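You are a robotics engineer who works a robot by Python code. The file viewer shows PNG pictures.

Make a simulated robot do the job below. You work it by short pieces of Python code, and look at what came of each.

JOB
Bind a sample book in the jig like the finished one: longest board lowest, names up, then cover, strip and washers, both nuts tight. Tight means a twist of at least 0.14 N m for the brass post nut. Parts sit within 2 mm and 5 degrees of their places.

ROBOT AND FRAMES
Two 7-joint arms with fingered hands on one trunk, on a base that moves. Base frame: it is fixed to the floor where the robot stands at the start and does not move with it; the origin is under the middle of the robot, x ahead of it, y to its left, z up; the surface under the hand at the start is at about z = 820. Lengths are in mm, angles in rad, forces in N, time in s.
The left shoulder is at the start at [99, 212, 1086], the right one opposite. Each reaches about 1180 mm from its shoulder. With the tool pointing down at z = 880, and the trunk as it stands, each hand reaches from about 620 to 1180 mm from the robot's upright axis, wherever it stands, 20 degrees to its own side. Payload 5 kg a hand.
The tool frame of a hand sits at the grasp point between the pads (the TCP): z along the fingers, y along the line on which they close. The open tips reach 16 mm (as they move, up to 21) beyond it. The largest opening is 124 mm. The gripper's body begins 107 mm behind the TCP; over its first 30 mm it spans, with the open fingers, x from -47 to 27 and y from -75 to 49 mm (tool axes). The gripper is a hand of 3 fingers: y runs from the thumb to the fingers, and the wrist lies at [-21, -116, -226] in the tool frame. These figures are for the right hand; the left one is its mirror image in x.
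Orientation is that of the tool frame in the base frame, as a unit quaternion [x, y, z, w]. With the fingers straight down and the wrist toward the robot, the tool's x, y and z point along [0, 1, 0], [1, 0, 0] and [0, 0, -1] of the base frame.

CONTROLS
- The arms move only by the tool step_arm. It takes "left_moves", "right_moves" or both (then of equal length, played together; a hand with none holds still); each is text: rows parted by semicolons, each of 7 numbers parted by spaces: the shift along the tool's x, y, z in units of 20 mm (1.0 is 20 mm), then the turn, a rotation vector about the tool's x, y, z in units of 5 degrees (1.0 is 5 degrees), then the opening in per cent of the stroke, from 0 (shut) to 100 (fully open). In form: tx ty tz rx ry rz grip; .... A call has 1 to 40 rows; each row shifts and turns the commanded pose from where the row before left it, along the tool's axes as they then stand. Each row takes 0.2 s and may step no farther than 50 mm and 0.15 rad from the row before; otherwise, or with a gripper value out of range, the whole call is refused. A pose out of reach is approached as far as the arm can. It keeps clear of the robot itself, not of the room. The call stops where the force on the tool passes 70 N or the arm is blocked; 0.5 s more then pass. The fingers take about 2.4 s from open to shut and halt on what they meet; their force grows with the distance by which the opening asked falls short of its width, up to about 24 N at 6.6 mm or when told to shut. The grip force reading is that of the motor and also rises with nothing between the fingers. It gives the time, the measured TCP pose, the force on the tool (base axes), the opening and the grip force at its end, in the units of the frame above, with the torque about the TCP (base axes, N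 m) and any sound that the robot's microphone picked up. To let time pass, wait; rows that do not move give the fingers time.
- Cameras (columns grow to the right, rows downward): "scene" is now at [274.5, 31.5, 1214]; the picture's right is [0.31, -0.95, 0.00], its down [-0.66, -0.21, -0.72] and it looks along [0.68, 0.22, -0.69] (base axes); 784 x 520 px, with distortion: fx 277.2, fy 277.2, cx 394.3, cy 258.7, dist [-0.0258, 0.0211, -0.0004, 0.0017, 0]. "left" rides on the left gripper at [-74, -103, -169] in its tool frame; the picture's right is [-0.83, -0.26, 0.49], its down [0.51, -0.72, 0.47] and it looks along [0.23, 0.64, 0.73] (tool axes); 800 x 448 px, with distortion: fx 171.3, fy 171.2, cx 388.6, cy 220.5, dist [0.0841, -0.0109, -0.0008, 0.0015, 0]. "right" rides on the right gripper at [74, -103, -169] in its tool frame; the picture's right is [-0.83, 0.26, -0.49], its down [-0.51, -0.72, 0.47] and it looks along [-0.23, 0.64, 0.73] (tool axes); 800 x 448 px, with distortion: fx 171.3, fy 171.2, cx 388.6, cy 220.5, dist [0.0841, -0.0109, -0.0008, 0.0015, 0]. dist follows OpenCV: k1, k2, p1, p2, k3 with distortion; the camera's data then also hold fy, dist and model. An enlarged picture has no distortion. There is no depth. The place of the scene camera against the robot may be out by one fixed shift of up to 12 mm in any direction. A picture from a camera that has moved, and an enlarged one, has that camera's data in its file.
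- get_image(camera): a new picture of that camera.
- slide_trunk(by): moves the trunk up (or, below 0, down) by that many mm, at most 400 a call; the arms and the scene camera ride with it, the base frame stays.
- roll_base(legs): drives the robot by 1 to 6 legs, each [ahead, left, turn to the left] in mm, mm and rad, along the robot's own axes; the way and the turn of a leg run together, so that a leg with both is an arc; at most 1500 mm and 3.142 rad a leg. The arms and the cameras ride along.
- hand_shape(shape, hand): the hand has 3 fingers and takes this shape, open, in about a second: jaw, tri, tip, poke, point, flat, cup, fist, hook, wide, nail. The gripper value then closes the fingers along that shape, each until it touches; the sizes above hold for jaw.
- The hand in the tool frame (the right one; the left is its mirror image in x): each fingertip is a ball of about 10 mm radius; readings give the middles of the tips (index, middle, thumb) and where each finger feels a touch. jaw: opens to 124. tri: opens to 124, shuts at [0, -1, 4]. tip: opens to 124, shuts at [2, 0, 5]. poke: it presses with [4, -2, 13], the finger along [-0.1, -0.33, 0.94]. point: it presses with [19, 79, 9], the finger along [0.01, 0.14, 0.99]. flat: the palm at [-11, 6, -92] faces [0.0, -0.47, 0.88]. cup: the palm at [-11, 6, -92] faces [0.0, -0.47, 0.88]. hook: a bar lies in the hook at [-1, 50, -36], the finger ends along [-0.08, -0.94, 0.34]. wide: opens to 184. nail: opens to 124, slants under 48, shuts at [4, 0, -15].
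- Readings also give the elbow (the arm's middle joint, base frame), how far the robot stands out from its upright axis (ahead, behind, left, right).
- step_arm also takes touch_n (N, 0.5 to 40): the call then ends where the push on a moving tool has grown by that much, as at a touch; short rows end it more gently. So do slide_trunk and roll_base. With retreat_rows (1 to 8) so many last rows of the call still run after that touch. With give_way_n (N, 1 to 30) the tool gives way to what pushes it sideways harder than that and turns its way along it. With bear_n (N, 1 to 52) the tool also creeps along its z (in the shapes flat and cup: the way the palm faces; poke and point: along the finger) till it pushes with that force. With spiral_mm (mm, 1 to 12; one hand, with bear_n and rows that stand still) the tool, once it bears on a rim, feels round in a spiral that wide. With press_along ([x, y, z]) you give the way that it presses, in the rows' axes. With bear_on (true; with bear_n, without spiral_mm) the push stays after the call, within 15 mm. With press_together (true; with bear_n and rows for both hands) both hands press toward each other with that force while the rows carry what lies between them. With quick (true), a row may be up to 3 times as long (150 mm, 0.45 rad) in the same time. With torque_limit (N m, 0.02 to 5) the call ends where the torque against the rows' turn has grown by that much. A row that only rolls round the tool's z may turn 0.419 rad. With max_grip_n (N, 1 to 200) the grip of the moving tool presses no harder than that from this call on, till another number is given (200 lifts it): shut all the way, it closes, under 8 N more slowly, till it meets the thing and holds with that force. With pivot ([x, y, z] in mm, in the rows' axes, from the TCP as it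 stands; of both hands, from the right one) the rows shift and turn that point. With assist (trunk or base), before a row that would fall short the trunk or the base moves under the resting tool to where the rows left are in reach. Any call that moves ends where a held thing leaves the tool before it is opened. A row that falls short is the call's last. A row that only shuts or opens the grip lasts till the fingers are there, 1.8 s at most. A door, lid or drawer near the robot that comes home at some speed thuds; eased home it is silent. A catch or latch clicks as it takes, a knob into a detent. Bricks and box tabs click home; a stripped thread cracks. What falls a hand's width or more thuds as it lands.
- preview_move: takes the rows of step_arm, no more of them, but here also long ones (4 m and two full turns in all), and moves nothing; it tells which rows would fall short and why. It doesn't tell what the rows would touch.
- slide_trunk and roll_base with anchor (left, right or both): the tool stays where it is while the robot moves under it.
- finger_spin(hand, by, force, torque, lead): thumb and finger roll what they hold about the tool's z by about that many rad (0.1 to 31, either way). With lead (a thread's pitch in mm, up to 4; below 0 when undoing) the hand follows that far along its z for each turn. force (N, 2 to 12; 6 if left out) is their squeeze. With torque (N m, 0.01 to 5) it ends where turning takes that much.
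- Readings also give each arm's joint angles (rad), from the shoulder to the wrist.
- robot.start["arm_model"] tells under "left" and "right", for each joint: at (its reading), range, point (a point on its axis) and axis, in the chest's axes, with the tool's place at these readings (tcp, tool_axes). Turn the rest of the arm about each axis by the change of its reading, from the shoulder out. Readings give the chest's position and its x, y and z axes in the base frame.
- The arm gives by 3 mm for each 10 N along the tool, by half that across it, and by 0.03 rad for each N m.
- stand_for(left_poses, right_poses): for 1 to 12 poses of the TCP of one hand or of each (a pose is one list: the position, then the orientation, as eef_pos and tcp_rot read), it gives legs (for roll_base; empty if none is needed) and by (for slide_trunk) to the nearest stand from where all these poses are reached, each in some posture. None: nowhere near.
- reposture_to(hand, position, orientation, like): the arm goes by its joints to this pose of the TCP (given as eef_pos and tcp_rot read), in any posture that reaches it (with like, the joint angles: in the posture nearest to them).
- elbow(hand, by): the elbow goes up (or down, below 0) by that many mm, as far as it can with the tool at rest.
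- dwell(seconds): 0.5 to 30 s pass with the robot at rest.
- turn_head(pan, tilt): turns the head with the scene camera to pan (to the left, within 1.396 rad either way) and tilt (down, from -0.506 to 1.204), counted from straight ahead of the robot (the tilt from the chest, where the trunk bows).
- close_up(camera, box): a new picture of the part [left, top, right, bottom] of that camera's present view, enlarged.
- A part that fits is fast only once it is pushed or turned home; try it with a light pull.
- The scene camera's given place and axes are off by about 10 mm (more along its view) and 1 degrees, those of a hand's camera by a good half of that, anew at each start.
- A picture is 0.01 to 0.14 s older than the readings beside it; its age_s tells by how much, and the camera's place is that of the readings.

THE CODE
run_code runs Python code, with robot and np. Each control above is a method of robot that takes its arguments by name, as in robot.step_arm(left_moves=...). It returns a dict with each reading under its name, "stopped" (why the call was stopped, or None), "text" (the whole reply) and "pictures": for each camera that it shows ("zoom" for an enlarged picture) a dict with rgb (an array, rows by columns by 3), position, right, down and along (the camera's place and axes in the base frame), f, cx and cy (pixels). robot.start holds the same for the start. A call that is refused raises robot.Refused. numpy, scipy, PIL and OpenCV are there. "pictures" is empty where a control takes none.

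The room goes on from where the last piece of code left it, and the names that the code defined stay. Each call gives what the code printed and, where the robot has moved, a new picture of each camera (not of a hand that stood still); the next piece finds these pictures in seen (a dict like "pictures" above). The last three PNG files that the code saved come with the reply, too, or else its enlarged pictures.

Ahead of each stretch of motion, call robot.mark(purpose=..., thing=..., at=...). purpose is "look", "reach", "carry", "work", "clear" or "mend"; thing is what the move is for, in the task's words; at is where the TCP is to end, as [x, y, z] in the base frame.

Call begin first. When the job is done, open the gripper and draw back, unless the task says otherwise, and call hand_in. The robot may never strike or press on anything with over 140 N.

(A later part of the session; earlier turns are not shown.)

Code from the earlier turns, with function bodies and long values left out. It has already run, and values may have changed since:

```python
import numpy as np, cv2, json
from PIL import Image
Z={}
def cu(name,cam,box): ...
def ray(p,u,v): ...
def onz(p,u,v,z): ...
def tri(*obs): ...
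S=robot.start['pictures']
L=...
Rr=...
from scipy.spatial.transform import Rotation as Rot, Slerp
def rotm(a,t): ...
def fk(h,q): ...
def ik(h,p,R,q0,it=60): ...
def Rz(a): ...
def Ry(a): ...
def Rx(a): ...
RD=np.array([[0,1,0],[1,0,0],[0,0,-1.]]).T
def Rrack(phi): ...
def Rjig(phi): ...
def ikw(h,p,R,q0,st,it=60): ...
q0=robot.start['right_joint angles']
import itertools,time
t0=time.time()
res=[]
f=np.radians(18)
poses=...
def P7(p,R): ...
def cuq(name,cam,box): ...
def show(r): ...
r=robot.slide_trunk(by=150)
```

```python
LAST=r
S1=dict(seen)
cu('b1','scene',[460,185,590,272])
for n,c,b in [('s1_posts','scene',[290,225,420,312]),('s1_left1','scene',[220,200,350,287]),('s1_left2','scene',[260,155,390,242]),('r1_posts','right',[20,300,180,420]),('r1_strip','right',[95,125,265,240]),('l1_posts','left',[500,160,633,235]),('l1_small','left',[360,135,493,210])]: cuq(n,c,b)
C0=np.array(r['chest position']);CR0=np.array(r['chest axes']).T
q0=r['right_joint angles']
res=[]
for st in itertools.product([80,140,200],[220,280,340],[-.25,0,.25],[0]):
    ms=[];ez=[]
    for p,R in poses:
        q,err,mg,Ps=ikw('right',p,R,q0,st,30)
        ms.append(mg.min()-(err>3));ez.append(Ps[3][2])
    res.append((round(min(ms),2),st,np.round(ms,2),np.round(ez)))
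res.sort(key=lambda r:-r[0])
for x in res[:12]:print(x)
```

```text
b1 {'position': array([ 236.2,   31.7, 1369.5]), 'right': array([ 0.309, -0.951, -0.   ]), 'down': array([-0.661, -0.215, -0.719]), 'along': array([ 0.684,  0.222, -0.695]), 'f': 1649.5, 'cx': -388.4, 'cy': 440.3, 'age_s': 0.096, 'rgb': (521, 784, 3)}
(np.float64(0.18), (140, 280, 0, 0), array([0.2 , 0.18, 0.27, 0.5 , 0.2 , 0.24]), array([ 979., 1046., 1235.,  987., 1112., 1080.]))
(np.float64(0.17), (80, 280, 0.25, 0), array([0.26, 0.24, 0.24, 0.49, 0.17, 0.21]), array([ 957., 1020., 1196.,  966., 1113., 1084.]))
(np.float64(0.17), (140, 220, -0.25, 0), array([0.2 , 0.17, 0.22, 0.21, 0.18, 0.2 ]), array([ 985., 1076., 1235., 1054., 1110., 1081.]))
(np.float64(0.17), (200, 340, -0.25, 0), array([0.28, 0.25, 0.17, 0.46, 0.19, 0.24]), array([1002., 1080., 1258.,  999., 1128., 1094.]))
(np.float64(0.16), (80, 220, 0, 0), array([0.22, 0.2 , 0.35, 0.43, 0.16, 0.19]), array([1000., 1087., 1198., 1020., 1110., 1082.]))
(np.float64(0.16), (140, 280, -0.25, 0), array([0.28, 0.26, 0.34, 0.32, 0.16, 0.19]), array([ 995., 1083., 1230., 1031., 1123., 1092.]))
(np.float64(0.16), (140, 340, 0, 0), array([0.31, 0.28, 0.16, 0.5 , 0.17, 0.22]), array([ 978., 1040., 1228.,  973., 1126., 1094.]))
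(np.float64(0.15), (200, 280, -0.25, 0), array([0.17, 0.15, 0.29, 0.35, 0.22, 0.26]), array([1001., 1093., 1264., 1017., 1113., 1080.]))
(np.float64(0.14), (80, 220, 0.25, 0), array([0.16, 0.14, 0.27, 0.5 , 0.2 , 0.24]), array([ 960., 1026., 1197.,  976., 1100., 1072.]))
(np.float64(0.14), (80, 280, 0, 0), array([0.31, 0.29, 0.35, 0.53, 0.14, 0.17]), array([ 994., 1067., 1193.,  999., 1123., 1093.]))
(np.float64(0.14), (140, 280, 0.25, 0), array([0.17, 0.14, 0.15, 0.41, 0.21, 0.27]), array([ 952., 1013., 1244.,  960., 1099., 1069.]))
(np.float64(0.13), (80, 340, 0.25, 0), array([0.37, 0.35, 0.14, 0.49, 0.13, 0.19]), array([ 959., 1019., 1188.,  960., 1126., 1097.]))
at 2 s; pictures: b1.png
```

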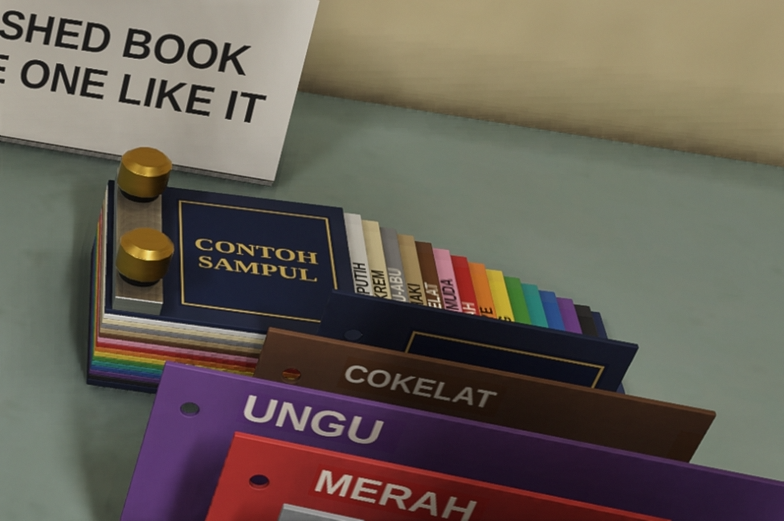

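```python
robot.mark(purpose='reach',thing='longest board (HITAM)',at=[696,515,925])
r=robot.roll_base(legs=[[125,280,0]]); 
r=robot.turn_head(pan=-0.1,tilt=0.95); show(r); LAST=r
```

```text
time: 6.8
left_eef_pos: [667.6, 905.1, 1201.8]
left_tcp_rot: [0.709, 0.705, -0.001, 0.001]
left_force: [0.5, -0.7, -0.2]
left_ft_torque: [0.03, 0.01, -0.01]
left_opening: 123.7
left_grasp_force: 0.0
left_shape: jaw
left_fingertips: [[-9.6, 70.2, 4.1], [15.6, 70.9, 5.2], [0.1, -71.6, 2.2]]
left_joint angles: [0.595, 1.265, 0.649, 1.895, 1.351, -1.737, 0.134]
left_elbow: [242.4, 954.8, 1111.4]
right_eef_pos: [970.7, 276.1, 1305.4]
right_tcp_rot: [0.709, 0.705, 0.0, -0.001]
right_force: [-0.2, 0.2, 0.4]
right_ft_torque: [0.04, -0.03, 0.0]
right_opening: 123.9
right_grasp_force: 0.0
right_shape: jaw
right_fingertips: [[8.8, 71.2, 3.8], [-15.2, 71.9, 5.4], [-0.1, -72.3, 2.7]]
right_joint angles: [1.918, 0.113, -0.592, 1.408, 0.538, -2.009, 0.625]
right_elbow: [673.0, 31.1, 1195.9]
trunk travel left (down, up): [-426.0, 137.0]
robot x, y, heading: [123.3, 281.3, -0.004]
stands out: [943.0, 261.0, 759.0, 333.0]
chest position: [179.8, 278.4, 1241.5]
chest axes: [[0.8846, -0.0049, -0.4663], [0.0055, 1.0, 0.0], [0.4663, -0.0026, 0.8846]]
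head pan, tilt: [-0.098, 0.949]
at 7 s; pictures: scene, right, left
```

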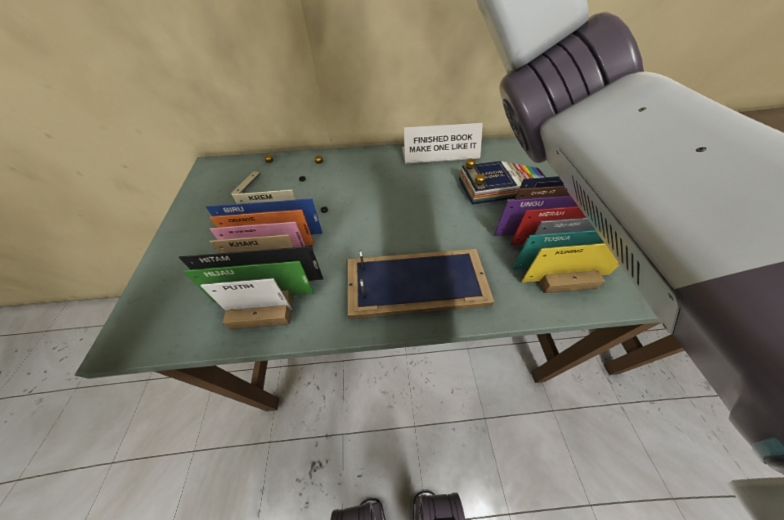

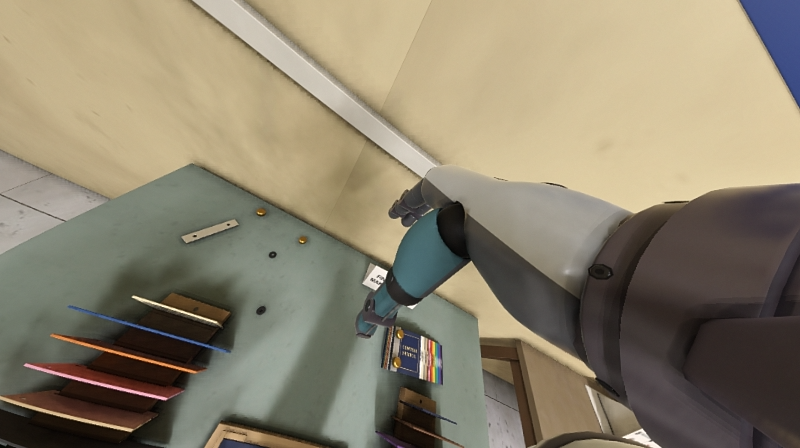

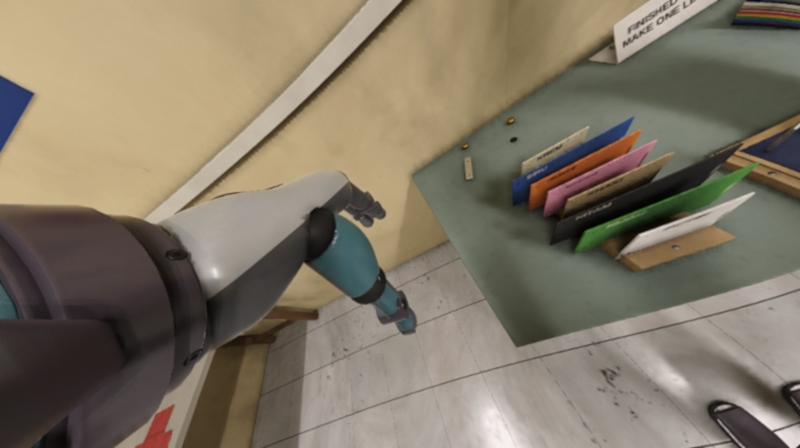

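```python
S2=dict(seen)
C0=np.array(r['chest position']);CR0=np.array(r['chest axes']).T
def sv(*ns):
    for n in ns: Image.fromarray(Z[n]['rgb']).save(n+'.png')
cuq('s2_left','scene',[170,180,335,335]);cuq('s2_right','scene',[490,170,630,300]);cuq('s2_jig','scene',[335,230,505,330])
sv('s2_left','s2_right','s2_jig')
```

```text
at 7 s; pictures: s2_left.png, s2_right.png, s2_jig.png
```

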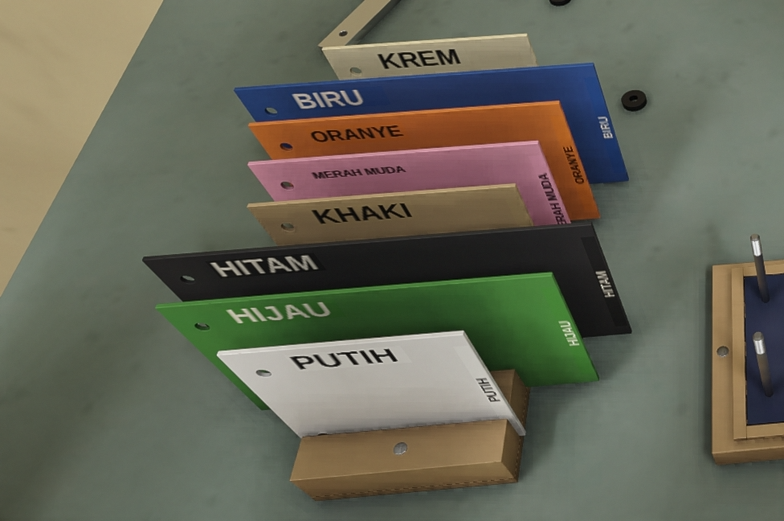

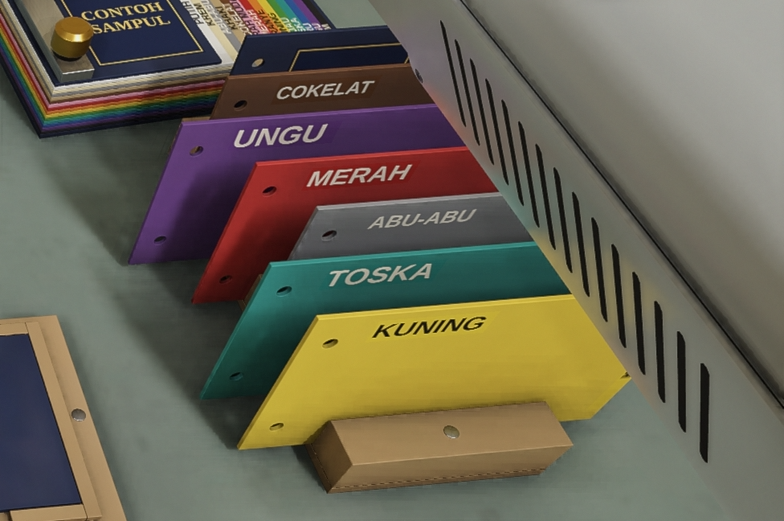

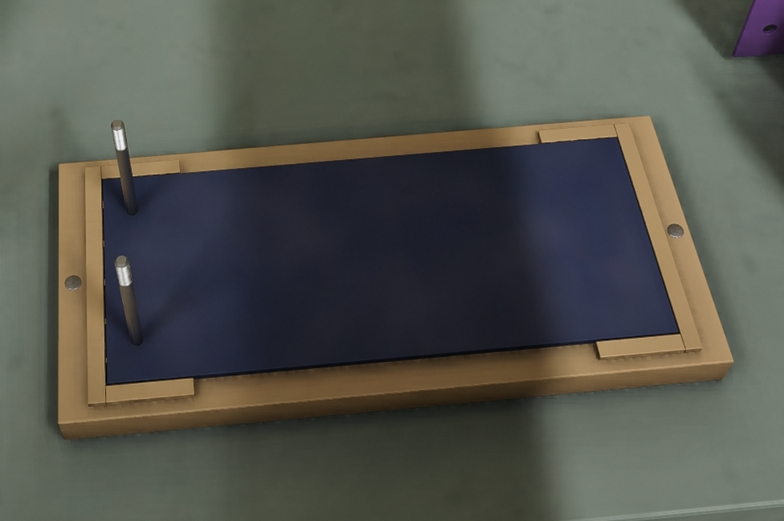

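```python
cuq('r2_left','right',[0,280,250,448]);cuq('r2_small','right',[170,195,330,325]);cuq('s2_small','scene',[215,140,345,227])
cuq('l2_small','left',[430,105,563,190]);cuq('l2_left','left',[500,110,800,280])
sv('r2_left','r2_small','s2_small')
```

```text
at 7 s; pictures: r2_left.png, r2_small.png, s2_small.png
```

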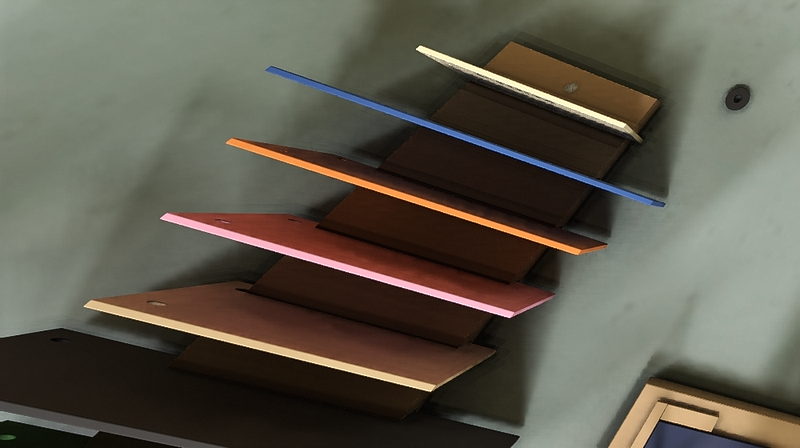

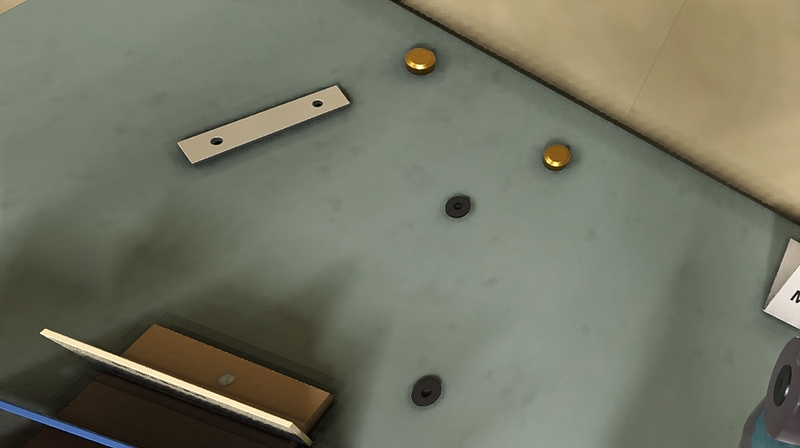

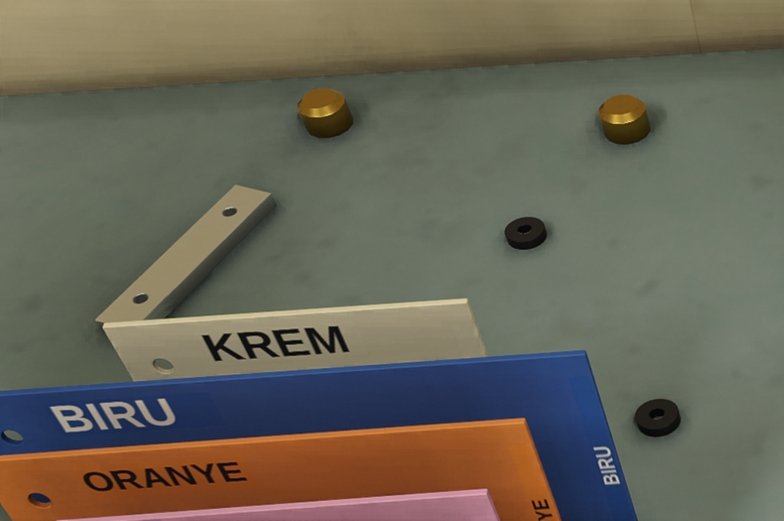

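```python
from scipy.optimize import least_squares
OBS=[]  # (picture name, point, u, v)
def ob(pic,**k):
    for n,(u,v) in k.items(): OBS.append((pic,n,u,v))
VIEW={} # picture -> (camera, view id)
def vw(cam,vid,*ps):
    for p in ps: VIEW[p]=(cam,vid)
vw('scene','s0','z1','z2','z3','h3');vw('right','r0','z6','z7','r0_posts','r0_strip');vw('left','l0','z8','l0_posts')
vw('scene','s2','s2_left','s2_right','s2_jig','s2_small');vw('right','r2','r2_left','r2_small')
for k,(a,b,c,d) in L.items():
    ob('z1',**{k+'L':a,k+'R':b});ob('z8',**{k+'L':c,k+'R':d})
for k,(a,b,c,d) in Rr.items():
    ob('z2',**{k+'L':a,k+'R':b});ob('z7',**{k+'L':c,k+'R':d})
ob('z2',toskaL=(185,228),cokelatR=(516,158),coverR=(462,125),kuningL=(202,268),cokelatL=(237,120),coverL=(272,101));ob('z7',toskaL=(215,385),cokelatR=(569,190),coverR=(552,126),scrR=(44,333),jigFR=(138,189))
ob('h3',pN=(236.5,240),pF=(370.5,96),jigFL=(359,221));ob('z3',scrR=(670,329),jigFR=(705,243))
ob('l0_posts',pN=(527.5,196),pF=(337.5,98),scrL=(303,344),jigFL=(159,262));ob('r0_posts',pF=(184,246),scrL=(61,395),jigFL=(456,74))
ob('s2_jig',pN=(122,260.5),pF=(117.5,124),scrL=(72.5,282.5),scrR=(675.5,231),jigFL=(59,164),jigFR=(650,116))
ob('s2_left',putihL=(217,352),putihR=(463,332),hijauL=(155,307),hijauR=(553,273),hitamL=(143,258),hitamR=(592,225),khakiL=(247,204),khakiR=(515,185),pinkL=(248,163),pinkR=(539,142),oranyeL=(248,124),oranyeR=(559,101),biruL=(234,88),biruR=(594,64),kremL=(323,48),kremR=(527,35))
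ob('s2_right',kuningL=(317,315),toskaL=(271,263),abuL=(316,207),merahL=(257,162),unguL=(182,119),cokelatL=(228,76),coverL=(247,36),scrR=(79,414))
ob('r2_left',kremL=(419,48),kremR=(623,126),biruL=(269,69),oranyeL=(229,141),oranyeR=(580,251),pinkL=(163,216),pinkR=(512,314),khakiL=(87,303),khakiR=(434,387),jigFL=(650,377))
ob('r2_small',nut1=(420,56),nut2=(557,153),w1=(457.5,206),w2=(426,390),sN=(216.5,141),sF=(317.5,103))
ob('s2_small',nut1=(322,98),nut2=(623,104),w1=(524.5,228.5),w2=(657,413),sN=(140,298),sF=(229.5,211))
ob('r0_strip',nut1=(654,134),w1=(692.5,360),sN=(191,150),sF=(425.5,151));ob('z6',nut2=(629,216),w2=(418,387))
def camR(p): 
    M=np.array([p['right'],p['down'],p['along']],float).T;U,_,Vt=np.linalg.svd(M);return U@Vt
CAL={}
def ba(extra=None,verbose=True):
    cams=['scene','right','left'];views=sorted({VIEW[o[0]][1] for o in OBS});
    cnt={}
    for o in OBS: cnt.setdefault(o[1],set()).add(VIEW[o[0]][1])
    pts=sorted(n for n in cnt if len(cnt[n])>1)
    O=[o for o in OBS if o[1] in pts]
    X0=np.array([tri(*[(Z[o[0]],o[2],o[3]) for o in O if o[1]==n])[0] for n in pts])
    nv=len(views)
    pos=np.array([Z[o[0]]['position'] for o in O]);Rg=np.array([camR(Z[o[0]]) for o in O]);ff=np.array([Z[o[0]]['f'] for o in O])
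    uv=np.array([[o[2]-Z[o[0]]['cx'],o[3]-Z[o[0]]['cy']] for o in O])
    ci=np.array([cams.index(VIEW[o[0]][0]) for o in O]);vi=np.array([views.index(VIEW[o[0]][1]) for o in O]);pi=np.array([pts.index(o[1]) for o in O])
    st0=np.array([VIEW[o[0]][1] in('s0','r0','l0','s1','r1','l1') for o in O])
    def un(x): return x[:18].reshape(3,6),x[18:18+6*nv].reshape(nv,6),x[18+6*nv:21+6*nv],x[21+6*nv:].reshape(-1,3)
    def rs(x):
        c,v,b,X=un(x);d=c[ci]+v[vi]
        Xw=X[pi].copy();Xw[st0]=Xw[st0]@Rz(b[2]/1000).T+[b[0],b[1],0]
        Xc=np.einsum('nji,nj->ni',Rg,Xw-pos)-d[:,:3]
        Xc=Rot.from_rotvec(-d[:,3:]/1000).apply(Xc)
        e=(Xc[:,:2]/Xc[:,2:]*ff[:,None]-uv)/1.2
        pr=[(c[0]/[10,10,14,15,15,15]),(c[1:]/[4,4,6,8,8,8]).ravel(),(v/[.7,.7,.7,2,2,2]).ravel(),b/[3,3,4]]
        if extra: pr.append(extra(dict(zip(pts,X))))
        return np.concatenate([e.ravel()]+pr)
    s=least_squares(rs,np.r_[np.zeros(21+6*nv),X0.ravel()],loss='soft_l1',f_scale=2)
    c,v,b,X=un(s.x);e=rs(s.x)[:2*len(O)].reshape(-1,2)*1.2
    CAL.update(c=dict(zip(cams,c)),v=dict(zip(views,v)),b=b,X=dict(zip(pts,X)))
    if verbose:
        print('rms',np.sqrt((e**2).mean()));print(c.round(1),b.round(1));print([(o[0],o[1],ee.round(1)) for o,ee in zip(O,e) if np.abs(ee).max()>2.5])
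    return CAL['X']
def extra(X):
    tops=[X[k][2] for k in X if k[-1] in 'LR' and k[:-1] in ('putih','hijau','hitam','khaki','pink','oranye','biru','krem','ungu','merah','abu','toska','cokelat','kuning','cover')]
    return np.r_[(np.array(tops)-np.mean(tops))/1.0,(X['pN'][2]-X['pF'][2])/.2,(X['w1'][2]-X['w2'][2])/.3,(X['nut1'][2]-X['nut2'][2])/.3,(X['jigFL'][2]-X['jigFR'][2])/.3]
PT=ba(extra)
for k in PT: print(k,PT[k].round(1))
```

```text
rms 0.6368046577432038
[[-2.4  0.4  8.   4.8  1.4 11.9]
 [ 0.8 -2.   2.2 -0.4  4.6 -1.7]
 [-0.5  1.2 -2.3 -2.8 -5.1  4.5]] [ 0.1 -0.4 -0.9]
[]
abuL [708.6 -67.8 932. ]
abuR [ 707.1 -213.5  932. ]
biruL [838.5 630.1 932. ]
biruR [834.7 400.7 932.1]
cokelatL [810.6 -60.2 931.6]
cokelatR [ 808.9 -224.1  932. ]
coverL [842.8 -83.9 932. ]
coverR [ 843.  -200.8  932.2]
hijauL [668.2 623.7 932.3]
hijauR [665.8 412.8 932.3]
hitamL [702.6 641.5 932.2]
hitamR [698.4 393.8 932. ]
jigFL [733.9 337.7 833.3]
jigFR [729.   39.6 833.3]
khakiL [735.7 594.5 932. ]
khakiR [733.5 440.4 932.1]
kremL [871.7 582.1 931.9]
kremR [868.9 447.2 932.2]
kuningL [642.1 -38.3 931.7]
merahL [743.4 -49.4 932. ]
merahR [ 740.7 -232.6  932.4]
nut1 [1168.   583.8  831.8]
nut2 [1142.4  424.4  831.8]
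oranyeL [804.1 612.1 932.1]
oranyeR [801.3 420.2 932.5]
pF [698.7 302.9 906.6]
pN [628.6 304.3 906.6]
pinkL [769.9 603.5 931.8]
pinkR [767.  430.1 932. ]
putihL [634.5 582.1 931.8]
putihR [632.9 456.7 931.7]
sF [1086.8  619.7  823.9]
sN [1024.1  650.3  823.8]
scrL [664.  332.4 834.6]
scrR [659.1  47.3 834.6]
toskaL [675.  -29.3 932.2]
unguL [778.6 -21.9 932.2]
unguR [ 774.3 -261.7  932.1]
w1 [1058.5  471.4  821.2]
w2 [918.1 400.9 821.2]
at 7 s; pictures: none, as the robot has not moved
```

```python
def pose(h='right',r=None):
    r=r or LAST
    return np.array(r[h+'_eef_pos'],float),Rot.from_quat(r[h+'_tcp_rot']).as_matrix()
GRIP={'right':100.,'left':100.}
def rv(R): return Rot.from_matrix(R).as_rotvec()
def ex(v): return Rot.from_rotvec(v).as_matrix()
def mix(a,b,t): return (a[0]+(b[0]-a[0])*t, a[1]@ex(t*rv(a[1].T@b[1])), a[2]+(b[2]-a[2])*t)
def dense(W,blend):
    out=[W[0]];cur=W[0]
    for i in range(1,len(W)):
        if i<len(W)-1 and blend[i-1]>0:
            l0=max(np.linalg.norm(W[i][0]-W[i-1][0]),1e-6);l1=max(np.linalg.norm(W[i+1][0]-W[i][0]),1e-6)
            a=mix(W[i],W[i-1],min(.5,blend[i-1]/l0));b=mix(W[i],W[i+1],min(.5,blend[i-1]/l1))
            out+=[mix(cur,a,t) for t in np.linspace(0,1,25)[1:]]
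            out+=[mix(mix(a,W[i],t),mix(W[i],b,t),t) for t in np.linspace(0,1,20)[1:]];cur=b
        else:
            out+=[mix(cur,W[i],t) for t in np.linspace(0,1,25)[1:]];cur=W[i]
    return out
def plan(h,way,v=40,w=.12,blend=40,ease=(2,2),start=None,nmin=1,n=None):
    p,R=start or pose(h);W=[(p,R,GRIP[h])]
    for x in way:
        W.append((np.array(x[0],float),W[-1][1] if len(x)<2 or x[1] is None else x[1],W[-1][2] if len(x)<3 or x[2] is None else x[2]))
    if np.isscalar(blend): blend=[blend]*len(W)
    D=dense(W,blend)
    c=np.r_[0,np.cumsum([max(np.linalg.norm(b[0]-a[0])/v,np.linalg.norm(rv(a[1].T@b[1]))/w,abs(b[2]-a[2])/12,1e-9) for a,b in zip(D,D[1:])])]
    N=nmin
    while True:
        sp=np.array([min(1,(i+1)/(ease[0]+1),(N-i)/(ease[1]+1)) for i in range(N)])
        if (n is None and sp.sum()>=c[-1]) or (n is not None and N>=n): break
        N+=1
    s=np.cumsum(sp)/sp.sum()*c[-1];P=[W[0]]
    for x in s:
        j=min(len(c)-1,max(1,np.searchsorted(c,x)));P.append(mix(D[j-1],D[j],min(1,(x-c[j-1])/(c[j]-c[j-1]))))
    return P
def rows(P):
    return '; '.join(' '.join('%.4f'%x for x in np.r_[a[1].T@(b[0]-a[0])/20,rv(a[1].T@b[1])/np.radians(5),np.clip(b[2],0,100)]) for a,b in zip(P,P[1:]))
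def brief(r,h='right',tgt=None):
    p,R=pose(h,r)
    s='t=%s stop=%s p=%s F=%s T=%s open=%s gf=%s elbow=%s q=%s'%(r['time'],r['stopped'],p,r[h+'_force'],r[h+'_ft_torque'],r[h+'_opening'],r[h+'_grasp_force'],r[h+'_elbow'],r[h+'_joint angles'])
    if tgt is not None: s+=' err=%s %s'%((p-tgt[0]).round(1),rv(R@tgt[1].T).round(3))
    std=('time','left_','right_','trunk travel','robot x','stands out','chest','head pan')
    s+=''.join('\n   '+l for l in r['text'].split('\n') if not l.startswith(std) or 'touch' in l or 'mean' in l)
    print(s)
def run(h,P,quiet=False,**k):
    global LAST
    r=robot.step_arm(**{h+'_moves':rows(P)},**k);LAST=r;GRIP[h]=P[-1][2]
    if not quiet: brief(r,h,P[-1])
    return r
def go(h,way,v=40,w=.12,blend=40,ease=(2,2),start=None,nmin=1,**k):
    return run(h,plan(h,way,v,w,blend,ease,start,nmin),**k)
def prev(h,P): print(robot.preview_move(**{h+'_moves':rows(P)})['text'])
YAW=-0.017;PHI=np.radians(18)
RR=Rz(YAW)@Rrack(PHI);RJ=Rz(YAW)@Rjig(PHI)
P=plan('right',[((700.5,517.7,990),RR,11)]);print(len(P));prev('right',P)
P=plan('right',[((700.5,517.7,990),RR,11),((700.5,517.7,925),),((700.5,517.7,1050),),((710,193,930),RJ),((710,193,885),RJ)],v=70,w=.2,blend=0,ease=(0,0));print(len(P));prev('right',P)
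print(LAST['right_tcp_rot'],LAST['right_eef_pos'])
```

```text
16
every row is in reach
right fingertips at the last pose, as now bent (base frame): [[771.0, 526.0, 989.0], [772.0, 503.0, 980.0], [628.0, 519.0, 988.0]]
20
every row is in reach
right fingertips at the last pose, as now bent (base frame): [[709.0, 203.0, 814.0], [700.0, 180.0, 813.0], [708.0, 194.0, 957.0]]
[0.709, 0.705, 0.0, -0.001] [970.7, 276.1, 1305.4]
at 7 s; pictures: scene
```

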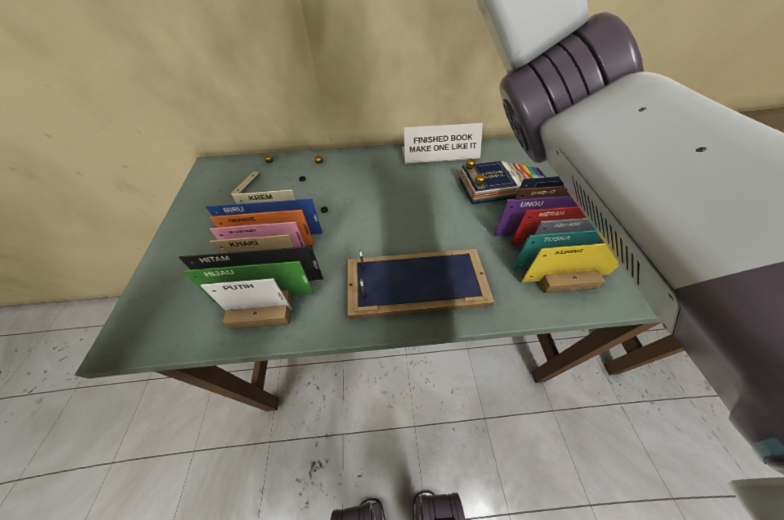

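```python
robot.mark(purpose='reach',thing='longest board (HITAM)',at=[700,518,925])
r=go('right',[((700.5,517.7,1040),RR,11),((700.5,517.7,968),)],v=42,blend=50)
print(r['right_fingertips'],r['chest position'])
```

```text
t=10.3 stop=None p=[701.7 517.9 968.7] F=[0.0, -0.3, -0.2] T=[0.01, 0.0, -0.03] open=13.7 gf=0.1 elbow=[650.2, 0.1, 1091.9] q=[1.749, 0.206, -1.424, 2.066, 0.632, -1.648, 1.829] err=[1.2 0.2 0.7] [-0.002 -0.005 -0.005]
   right joints allow a turn about the tool's z of: [1.222, -1.396]
[[9.1, 15.2, 5.4], [-14.7, 16.4, 4.5], [-0.4, -17.3, 4.1]] [179.9, 278.4, 1240.4]
at 10 s; pictures: scene, right
```

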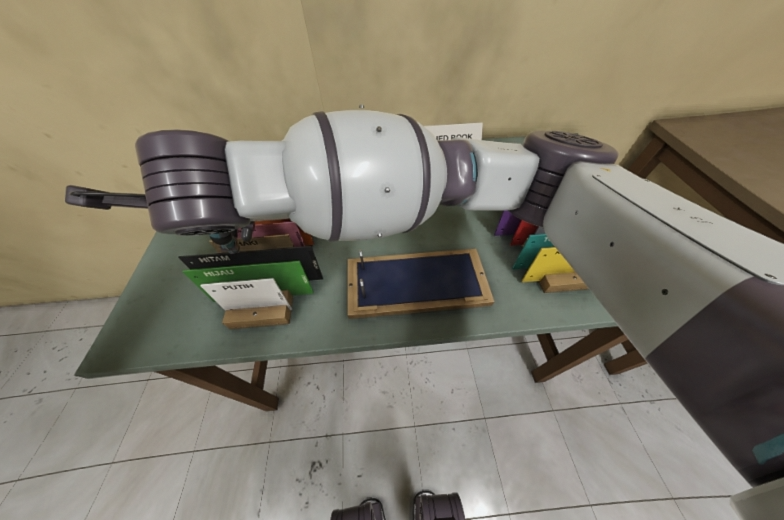

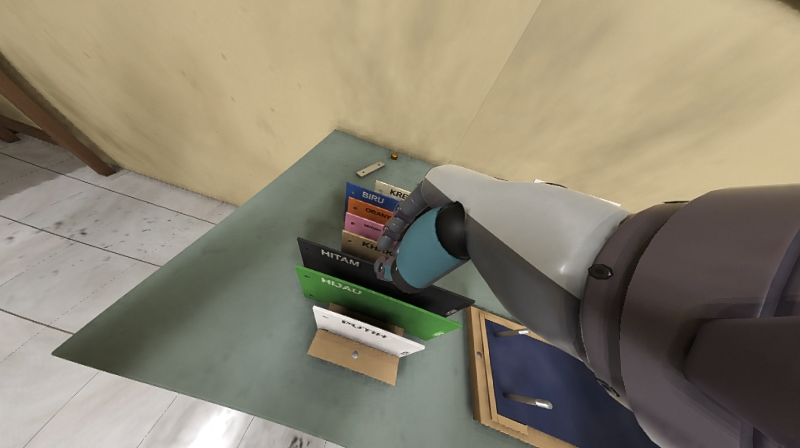

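```python
def proj(p,X,cam=None):
    Rg=camR(p);d=CAL['c'][cam] if cam else np.zeros(6)
    Xc=(np.atleast_2d(X)-p['position'])@Rg-d[:3];Xc=Rot.from_rotvec(-d[3:]/1000).apply(Xc)
    if p.get('dist') is not None:
        K=np.array([[p['f'],0,p['cx']],[0,p.get('fy',p['f']),p['cy']],[0,0,1.]])
        return cv2.projectPoints(Xc,np.zeros(3),np.zeros(3),K,np.array(p['dist'],float))[0][:,0]
    return Xc[:,:2]/Xc[:,2:]*p['f']+[p['cx'],p['cy']]
l=robot.get_image(camera='left')['pictures']['left']
print(proj(l,[[701,518,990]],'left'))
cuq('l3_hand','left',[560,50,740,210]);cuq('r3_left','right',[280,170,480,370]);cuq('r3_posts','right',[455,295,615,420]);cuq('r3_small','right',[320,125,453,200])
sv('l3_hand','r3_left','r3_posts')
```

```text
[[661.153 166.454]]
at 10 s; pictures: l3_hand.png, r3_left.png, r3_posts.png
```

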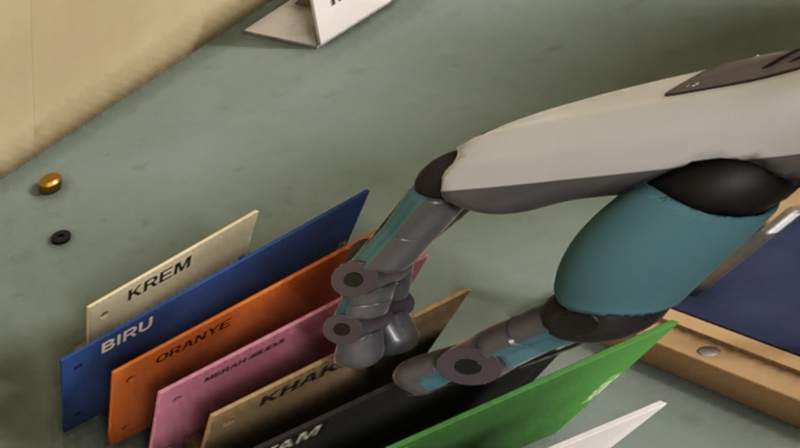

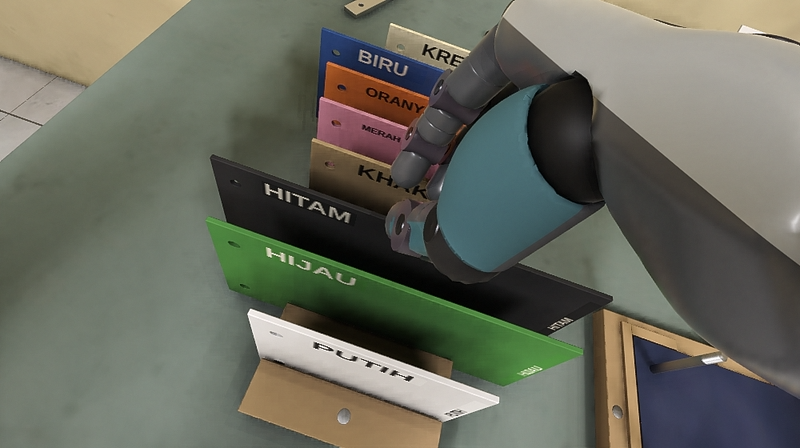

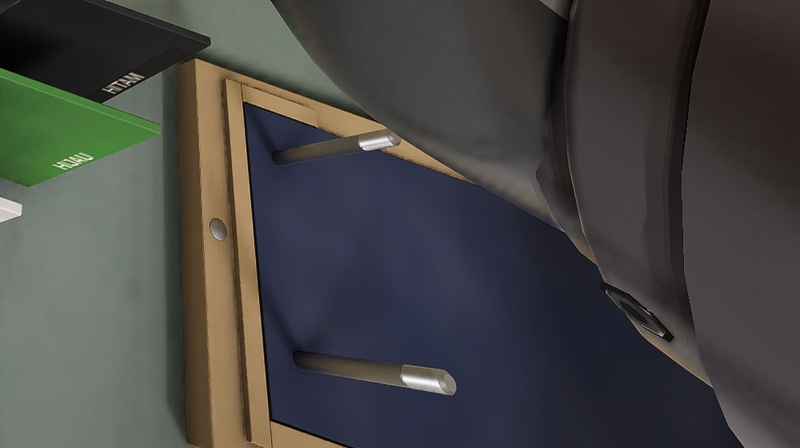

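```python
vw('right','r3','r3_left','r3_posts');vw('left','l2','l3_hand')
ob('r3_left',hitamL=(211,156),hitamR=(612,298),hijauL=(206,219),hijauR=(583,350),putihL=(249,311),putihR=(499,399),khakiL=(312,139),pinkL=(320,98),oranyeL=(327,63),biruL=(322,28),kremL=(390,24))
ob('r3_posts',pN=(449.5,383),pF=(394,138),scrL=(217.5,229),jigFL=(197,58))
ob('l3_hand',kremL=(87,306),kremR=(257,210),biruL=(61,359),biruR=(367,190),oranyeL=(111,371),pinkL=(157,393),khakiL=(210,413),khakiR=(469,290),hijauR=(674,322),putihR=(664,402),nut2=(50,179),w1=(61,236),scrL=(708,351))
PT=ba(extra)
for k in ['hitamL','hitamR','hijauL','hijauR','khakiL','khakiR','pN','pF','scrL','scrR','w1','nut2']: print(k,PT[k].round(1))
def cray(p,u,v,cam):
    Rg=camR(p);d=CAL['c'][cam]
    q=np.array([(u-p['cx'])/p['f'],(v-p['cy'])/p['f'],1.]);q=Rot.from_rotvec(d[3:]/1000).apply(q)
    return p['position']+Rg@d[:3],Rg@q/np.linalg.norm(q)
def onplane(p,u,v,cam,P0,n):
    o,d=cray(p,u,v,cam);return o+d*((P0-o)@n)/(d@n)
p,R=pose()
for nm,x,uvs in [('index tip,dip,pip,mcp',9,[(358,348),(343,329),(352,279),(437,178)]),('index outer',9,[(350,368),(335,355),(324,328),(332,275)]),('thumb tip, ip, mcp',0,[(413,377),(468,366),(570,322)]),('thumb outer',0,[(393,378),(412,395),(440,392),(475,387),(530,360),(580,343),(660,322),(720,270)])]:
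    print(nm,[(R.T@(onplane(Z['l3_hand'],u,v,'left',p+R[:,0]*x,R[:,0])-p))[1:].round() for u,v in uvs])
```

```text
rms 0.7012857779209766
[[-1.9 -0.   6.9  4.9  1.2 14.6]
 [ 2.4  0.6  0.9  0.8  4.6  2.5]
 [ 0.7 -0.4 -4.7 -4.3 -6.1  6.2]] [ 0.3 -2.7  0.5]
[('r2_left', 'jigFL', array([-1. ,  3.7]))]
hitamL [703.9 641.8 934. ]
hitamR [698.7 393.6 933.8]
hijauL [669.1 623.8 934.3]
hijauR [666.  412.7 933.9]
khakiL [736.8 594.2 934.2]
khakiR [733.5 440.  933.9]
pN [628.1 304.2 908.7]
pF [697.9 302.7 908.6]
scrL [663.5 332.5 836.9]
scrR [657.5  48.  836.8]
w1 [1058.7  470.4  823.2]
nut2 [1142.9  423.4  833.3]
index tip,dip,pip,mcp [array([18.,  6.]), array([31.,  1.]), array([ 46., -27.]), array([ 46., -86.])]
index outer [array([14., 19.]), array([25., 17.]), array([40.,  6.]), array([ 56., -24.])]
thumb tip, ip, mcp [array([-9., 12.]), array([-22.,  -7.]), array([-35., -45.])]
thumb outer [array([-3., 18.]), array([-16.,  21.]), array([-23.,  12.]), array([-32.,   1.]), array([-37., -23.]), array([-43., -39.]), array([-54., -59.]), array([-51., -83.])]
at 10 s; pictures: none, as the robot has not moved
```

```python
YAW=-0.02
for ph in [12,6,0]:
    f=np.radians(ph);RR=Rz(YAW)@Rrack(f);RJ=Rz(YAW)@Rjig(f)
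    P=plan('right',[((701,517.7,931),RR),((701,517.7,1055),),((715,193,930),RJ),((715,193,885),RJ)],v=45,w=.14,blend=0,ease=(0,0));print(ph,len(P));prev('right',P)
    for p_ in [(715,193,925),(715,255,900)]:
        q,err,mg,Ps=ikw('right',p_,RJ,LAST['right_joint angles'],(0,0,0,0));print(q,err.round(1),mg.min().round(2),Ps[3].round())
```

```text
12 17
every row is in reach
right fingertips at the last pose, as now bent (base frame): [[712.0, 203.0, 867.0], [706.0, 180.0, 867.0], [712.0, 194.0, 900.0]]
[ 1.851  0.572 -1.653  1.363  2.232 -1.837  1.055] 0.0 0.17 [ 607. -165. 1143.]
[ 1.795  0.469 -1.615  1.31   2.2   -1.805  1.099] 0.0 0.2 [ 623. -120. 1116.]
6 18
every row is in reach
right fingertips at the last pose, as now bent (base frame): [[711.0, 203.0, 867.0], [708.0, 179.0, 867.0], [712.0, 193.0, 900.0]]
[ 1.892  0.525 -1.72   1.332  2.231 -1.872  0.966] 0.0 0.13 [ 620. -145. 1156.]
[ 1.835  0.42  -1.68   1.271  2.204 -1.846  1.009] 0.0 0.16 [ 635.  -99. 1129.]
0 19
every row is in reach
right fingertips at the last pose, as now bent (base frame): [[710.0, 202.0, 867.0], [709.0, 178.0, 867.0], [712.0, 193.0, 900.0]]
[ 1.929  0.477 -1.783  1.306  2.226 -1.903  0.878] 0.0 0.1 [ 632. -124. 1169.]
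[ 1.87   0.371 -1.743  1.237  2.203 -1.881  0.919] 0.0 0.13 [ 645.  -77. 1141.]
at 10 s; pictures: scene
```

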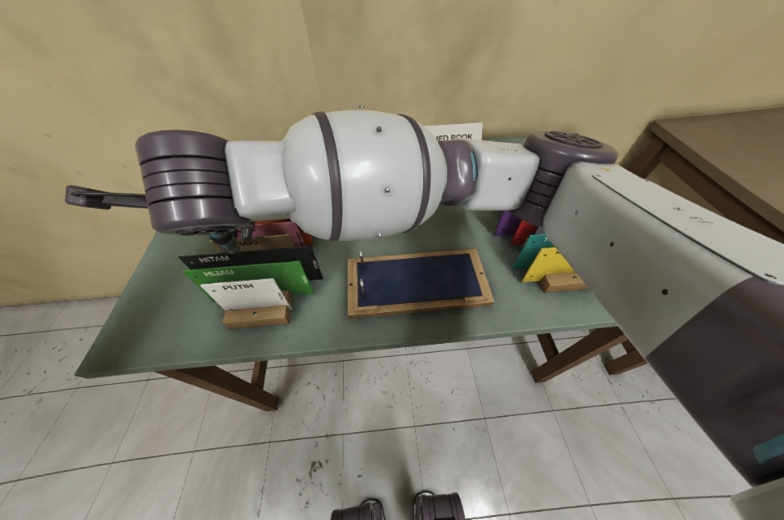

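```python
PHI=np.radians(10);RR=Rz(YAW)@Rrack(PHI);RJ=Rz(YAW)@Rjig(PHI)
robot.mark(purpose='reach',thing='longest board (HITAM)',at=[702,519,930])
r=go('right',[((701.8,519,950),RR,7.5)],v=8,w=.05,ease=(1,1))
r=go('right',[((701.8,519,929.5),RR,7.5)],v=5,ease=(0,1),touch_n=2.5)
print(r['right_fingertips'])
cuq('a','left',[590,110,730,220]);cuq('b','right',[320,200,453,300]);sv('a','b')
```

```text
t=11.5 stop=None p=[701.9 519.  950.1] F=[-0.1, 0.3, -0.1] T=[0.0, -0.01, 0.0] open=8.9 gf=0.2 elbow=[657.1, 29.2, 1105.7] q=[1.782, 0.15, -1.475, 2.004, 0.674, -1.717, 1.784] err=[0.1 0.  0.1] [0.003 0.    0.003]
   right joints allow a turn about the tool's z of: [1.222, -4.538]
t=12.7 stop=stopped in row 3 (right hand): the force on the tool changed by as much as was asked; the commanded pose now lies on the row's line, as far along as the tool got p=[700.8 519.6 944.2] F=[-0.1, 0.1, 1.5] T=[-0.07, 0.02, 0.02] open=8.9 gf=0.0 elbow=[657.1, 30.5, 1102.6] q=[1.773, 0.15, -1.48, 2.002, 0.66, -1.714, 1.784] err=[-1.   0.6 14.7] [0.003 0.    0.003]
   right_touch: [-, [-17.1, 30.7, 4.7], -]
   right joints allow a turn about the tool's z of: [1.222, -4.538]
   stopped in row 3 (right hand): the force on the tool changed by as much as was asked; the commanded pose now lies on the row's line, as far along as the tool got
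[[9.0, 14.0, 4.8], [-14.7, 14.0, 5.6], [-0.5, -16.1, 3.3]]
at 13 s; pictures: scene, right, a.png, b.png
```

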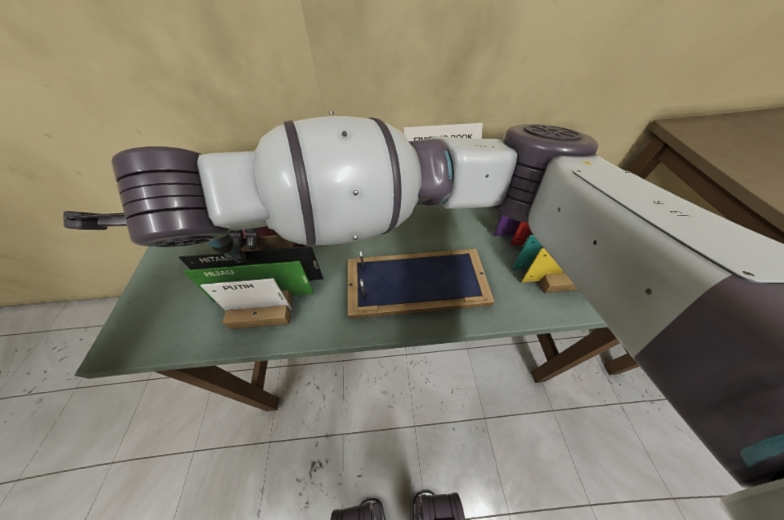

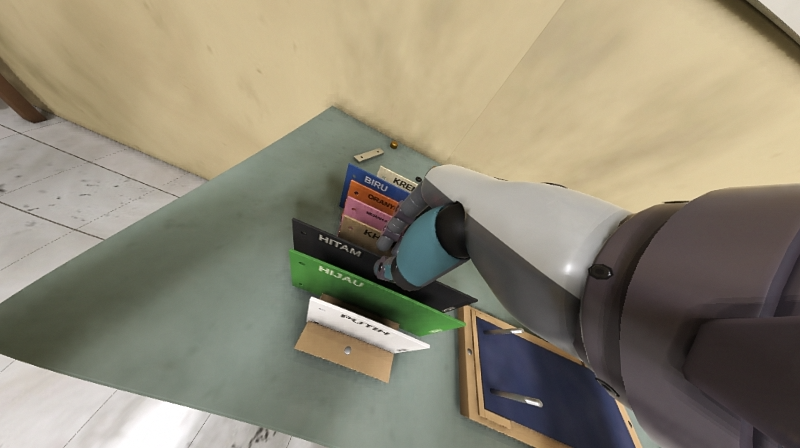

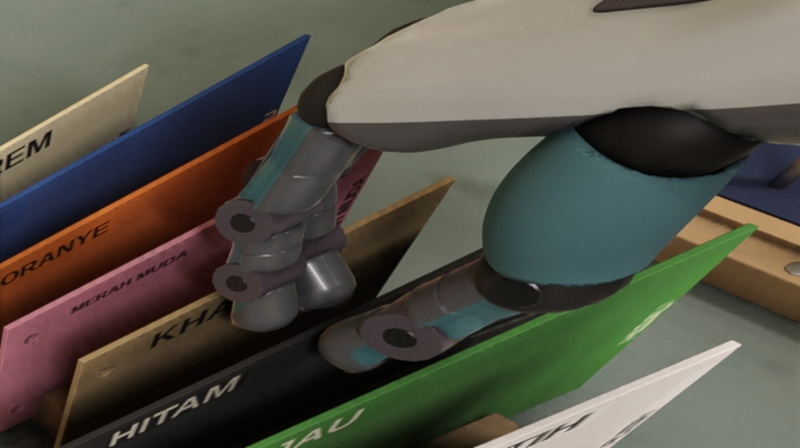

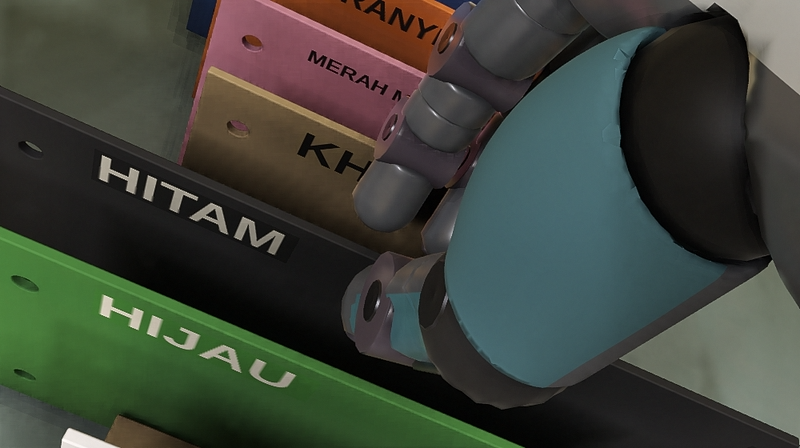

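```python
def ctri(*obs):
    A=np.zeros((3,3));b=np.zeros(3);Rs=[]
    for p,cam,u,v in obs:
        o,d=cray(p,u,v,cam);M=np.eye(3)-np.outer(d,d);A+=M;b+=M@o;Rs.append((o,M))
    X=np.linalg.solve(A,b)
    return X,round(max(float(np.linalg.norm(M@(X-o))) for o,M in Rs),1)
p,R=pose()
for nm,a,b in [('dip',(237,283),(390,128)),('pip',(240,222),(449,37)),('ip',(400,337),(372,300)),('tmcp',(513,292),(433,304)),('itip',(262,305),(384,201)),('ttip',(345,345),(368,305))]:
    X,e=ctri((Z['a'],'left',*a),(Z['b'],'right',*b));print(nm,(R.T@(X-p)).round(1),e)
print('khakiL',ctri((Z['a'],'left',78,360),(Z['b'],'right',211,69)))
for n in ['khakiL','khakiR','hijauR','putihR','biruR','kremR','pinkL']: print(n,proj(Z['a'],PT[n],'left'),proj(Z['b'],PT[n],'right'))
cuq('c','right',[370,220,430,300]);cuq('d','scene',[195,215,290,280]);sv('c','d')
```

```text
dip [20.9 26.9 -6.3] 0.6
pip [ 23.6  38.9 -35.4] 0.2
ip [ 13.8 -25.4 -15.5] 0.5
tmcp [ 16.5 -38.8 -53.2] 1.0
itip [ 9.2 18.1 10.1] 2.3
ttip [  4.1 -12.5  10.7] 2.0
khakiL (array([739.19 , 592.233, 930.656]), 0.6)
khakiL [[ 79.898 362.664]] [[204.602  63.596]]
khakiR [[452.49  180.124]] [[661.56  272.671]]
hijauR [[750.366 225.736]] [[742.571 538.171]]
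putihR [[734.549 343.316]] [[584.391 634.113]]
biruR [[306.185  36.934]] [[756.696  89.342]]
kremR [[147.327  66.48 ]] [[660.191 -13.67 ]]
pinkL [[  3.46  330.522]] [[221.688 -21.878]]
at 13 s; pictures: c.png, d.png
```

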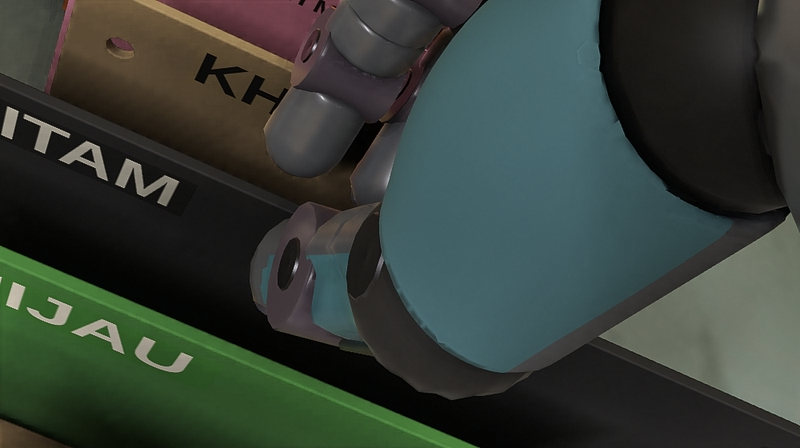

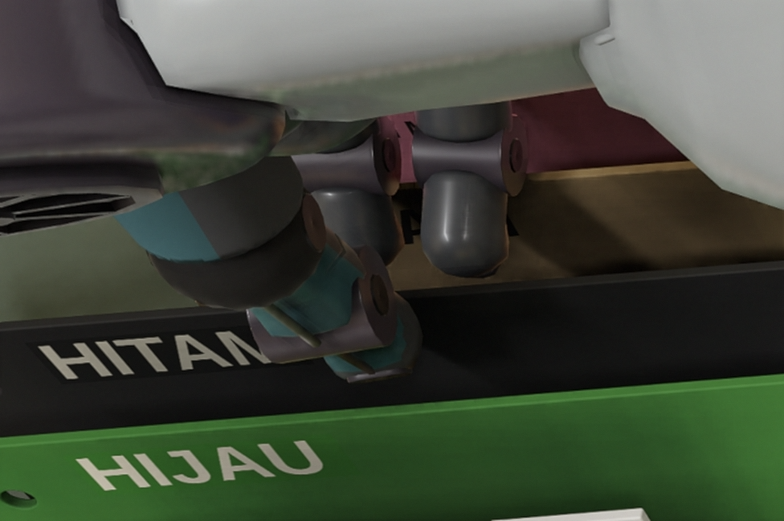

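```python
def conz(p,u,v,cam,z): return onplane(p,u,v,cam,np.array([0,0,z]),np.array([0,0,1.]))
for n,u,v in [('hitam',30,321),('hitam',700,269),('khaki',600,171.5),('khaki',680,165),('hijau',30,438),('hijau',700,385)]:
    X=conz(Z['d'],u,v,'scene',934);print(n,X.round(1), (X[0]+YAW*(X[1]-517.7)).round(1))
for n,u,v in [('hitam',10,94),('hitam',330,232),('hitam',700,394),('khaki',230,76),('khaki',360,128),('hijau',10,236),('hijau',400,415)]:
    X=conz(Z['b'],u,v,'right',934);print(n,X.round(1), (X[0]+YAW*(X[1]-517.7)).round(1))
for n in ['hitam','khaki','hijau']: print(n,((PT[n+'L']+PT[n+'R'])/2).round(1))
print(Z['b']['position'],Z['b']['right'],Z['b']['down'],Z['b']['along'],p+R@[74,-103,-169])
```

```text
hitam [704.3 607.1 934. ] 702.5
hitam [700.9 451.7 934. ] 702.2
khaki [735.1 480.2 934. ] 735.9
khaki [734.9 460.8 934. ] 736.0
hijau [669.7 597.  934. ] 668.2
hijau [666.3 447.5 934. ] 667.7
hitam [703.  633.3 934. ] 700.7
hitam [701.9 542.4 934. ] 701.4
hitam [699.7 425.9 934. ] 701.6
khaki [736.5 586.1 934. ] 735.1
khaki [738.1 544.8 934. ] 737.5
hijau [668.7 612.9 934. ] 666.8
hijau [663.2 510.7 934. ] 663.3
hitam [701.3 517.7 933.9]
khaki [735.1 517.1 934.1]
hijau [667.6 518.3 934.1]
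[ 598.7  564.6 1123.3] [ 0.249 -0.907  0.339] [-0.728 -0.407 -0.552] [ 0.638 -0.11  -0.762] [ 598.565  564.419 1123.603]
at 13 s; pictures: none, as the robot has not moved
```

```python
MT=np.array([-2.,-1.,4.3])
def RRk(phi,al): return Rz(YAW)@Rx(np.radians(phi))@Ry(-np.radians(al))@RD
def atM(m,R): return np.array(m,float)-R@MT
R1=RRk(4,8)
print(p+R@MT)
r=go('right',[(atM((700.6,518,935),R1),R1,7.5)],v=4,w=.05,ease=(1,0))
r=go('right',[(atM((700.6,518,932),R1),R1,3.8),(atM((700.6,518,925),R1),R1,3.8)],v=2,ease=(0,0),blend=0,touch_n=3.5)
print(r['right_fingertips']);p,R=pose();print(p+R@MT,[ (p+R@np.array(t)).round(1) for t in r['right_fingertips']])
cuq('a','left',[620,140,700,210]);cuq('d','scene',[195,215,290,280]);sv('a','d')
```

```text
[699.779 518.406 939.615]
t=14.2 stop=None p=[701.  519.1 938.3] F=[-0.1, -0.5, 0.1] T=[0.0, 0.0, -0.05] open=8.9 gf=0.1 elbow=[661.3, 59.9, 1115.5] q=[1.81, 0.089, -1.567, 2.0, 0.559, -1.824, 1.805] err=[-0.  -0.6 -1.2] [-0.002  0.003  0.002]
   right joints allow a turn about the tool's z of: [1.047, -4.712]
t=15.3 stop=stopped in row 3 (right hand): the force on the tool changed by as much as was asked; the commanded pose now lies on the row's line, as far along as the tool got p=[700.9 518.7 937. ] F=[0.1, 1.1, 0.8] T=[-0.04, -0.03, -0.05] open=5.7 gf=0.0 elbow=[660.6, 59.1, 1114.5] q=[1.808, 0.089, -1.567, 2.0, 0.557, -1.824, 1.803] err=[-0.1 -1.   7.5] [-0.002  0.003  0.002]
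   right_touch: [-, [-16.4, 31.5, 4.0], -]
   right joints allow a turn about the tool's z of: [1.047, -4.712]
   stopped in row 3 (right hand): the force on the tool changed by as much as was asked; the commanded pose now lies on the row's line, as far along as the tool got
[[8.6, 11.6, 4.7], [-14.6, 11.9, 4.8], [-0.4, -13.2, 4.3]]
[700.465 517.01  932.478] [array([713.2, 527.3, 934.5]), array([713.1, 504.1, 932.9]), array([688.4, 518.9, 930.9])]
at 15 s; pictures: scene, right, a.png, d.png
```

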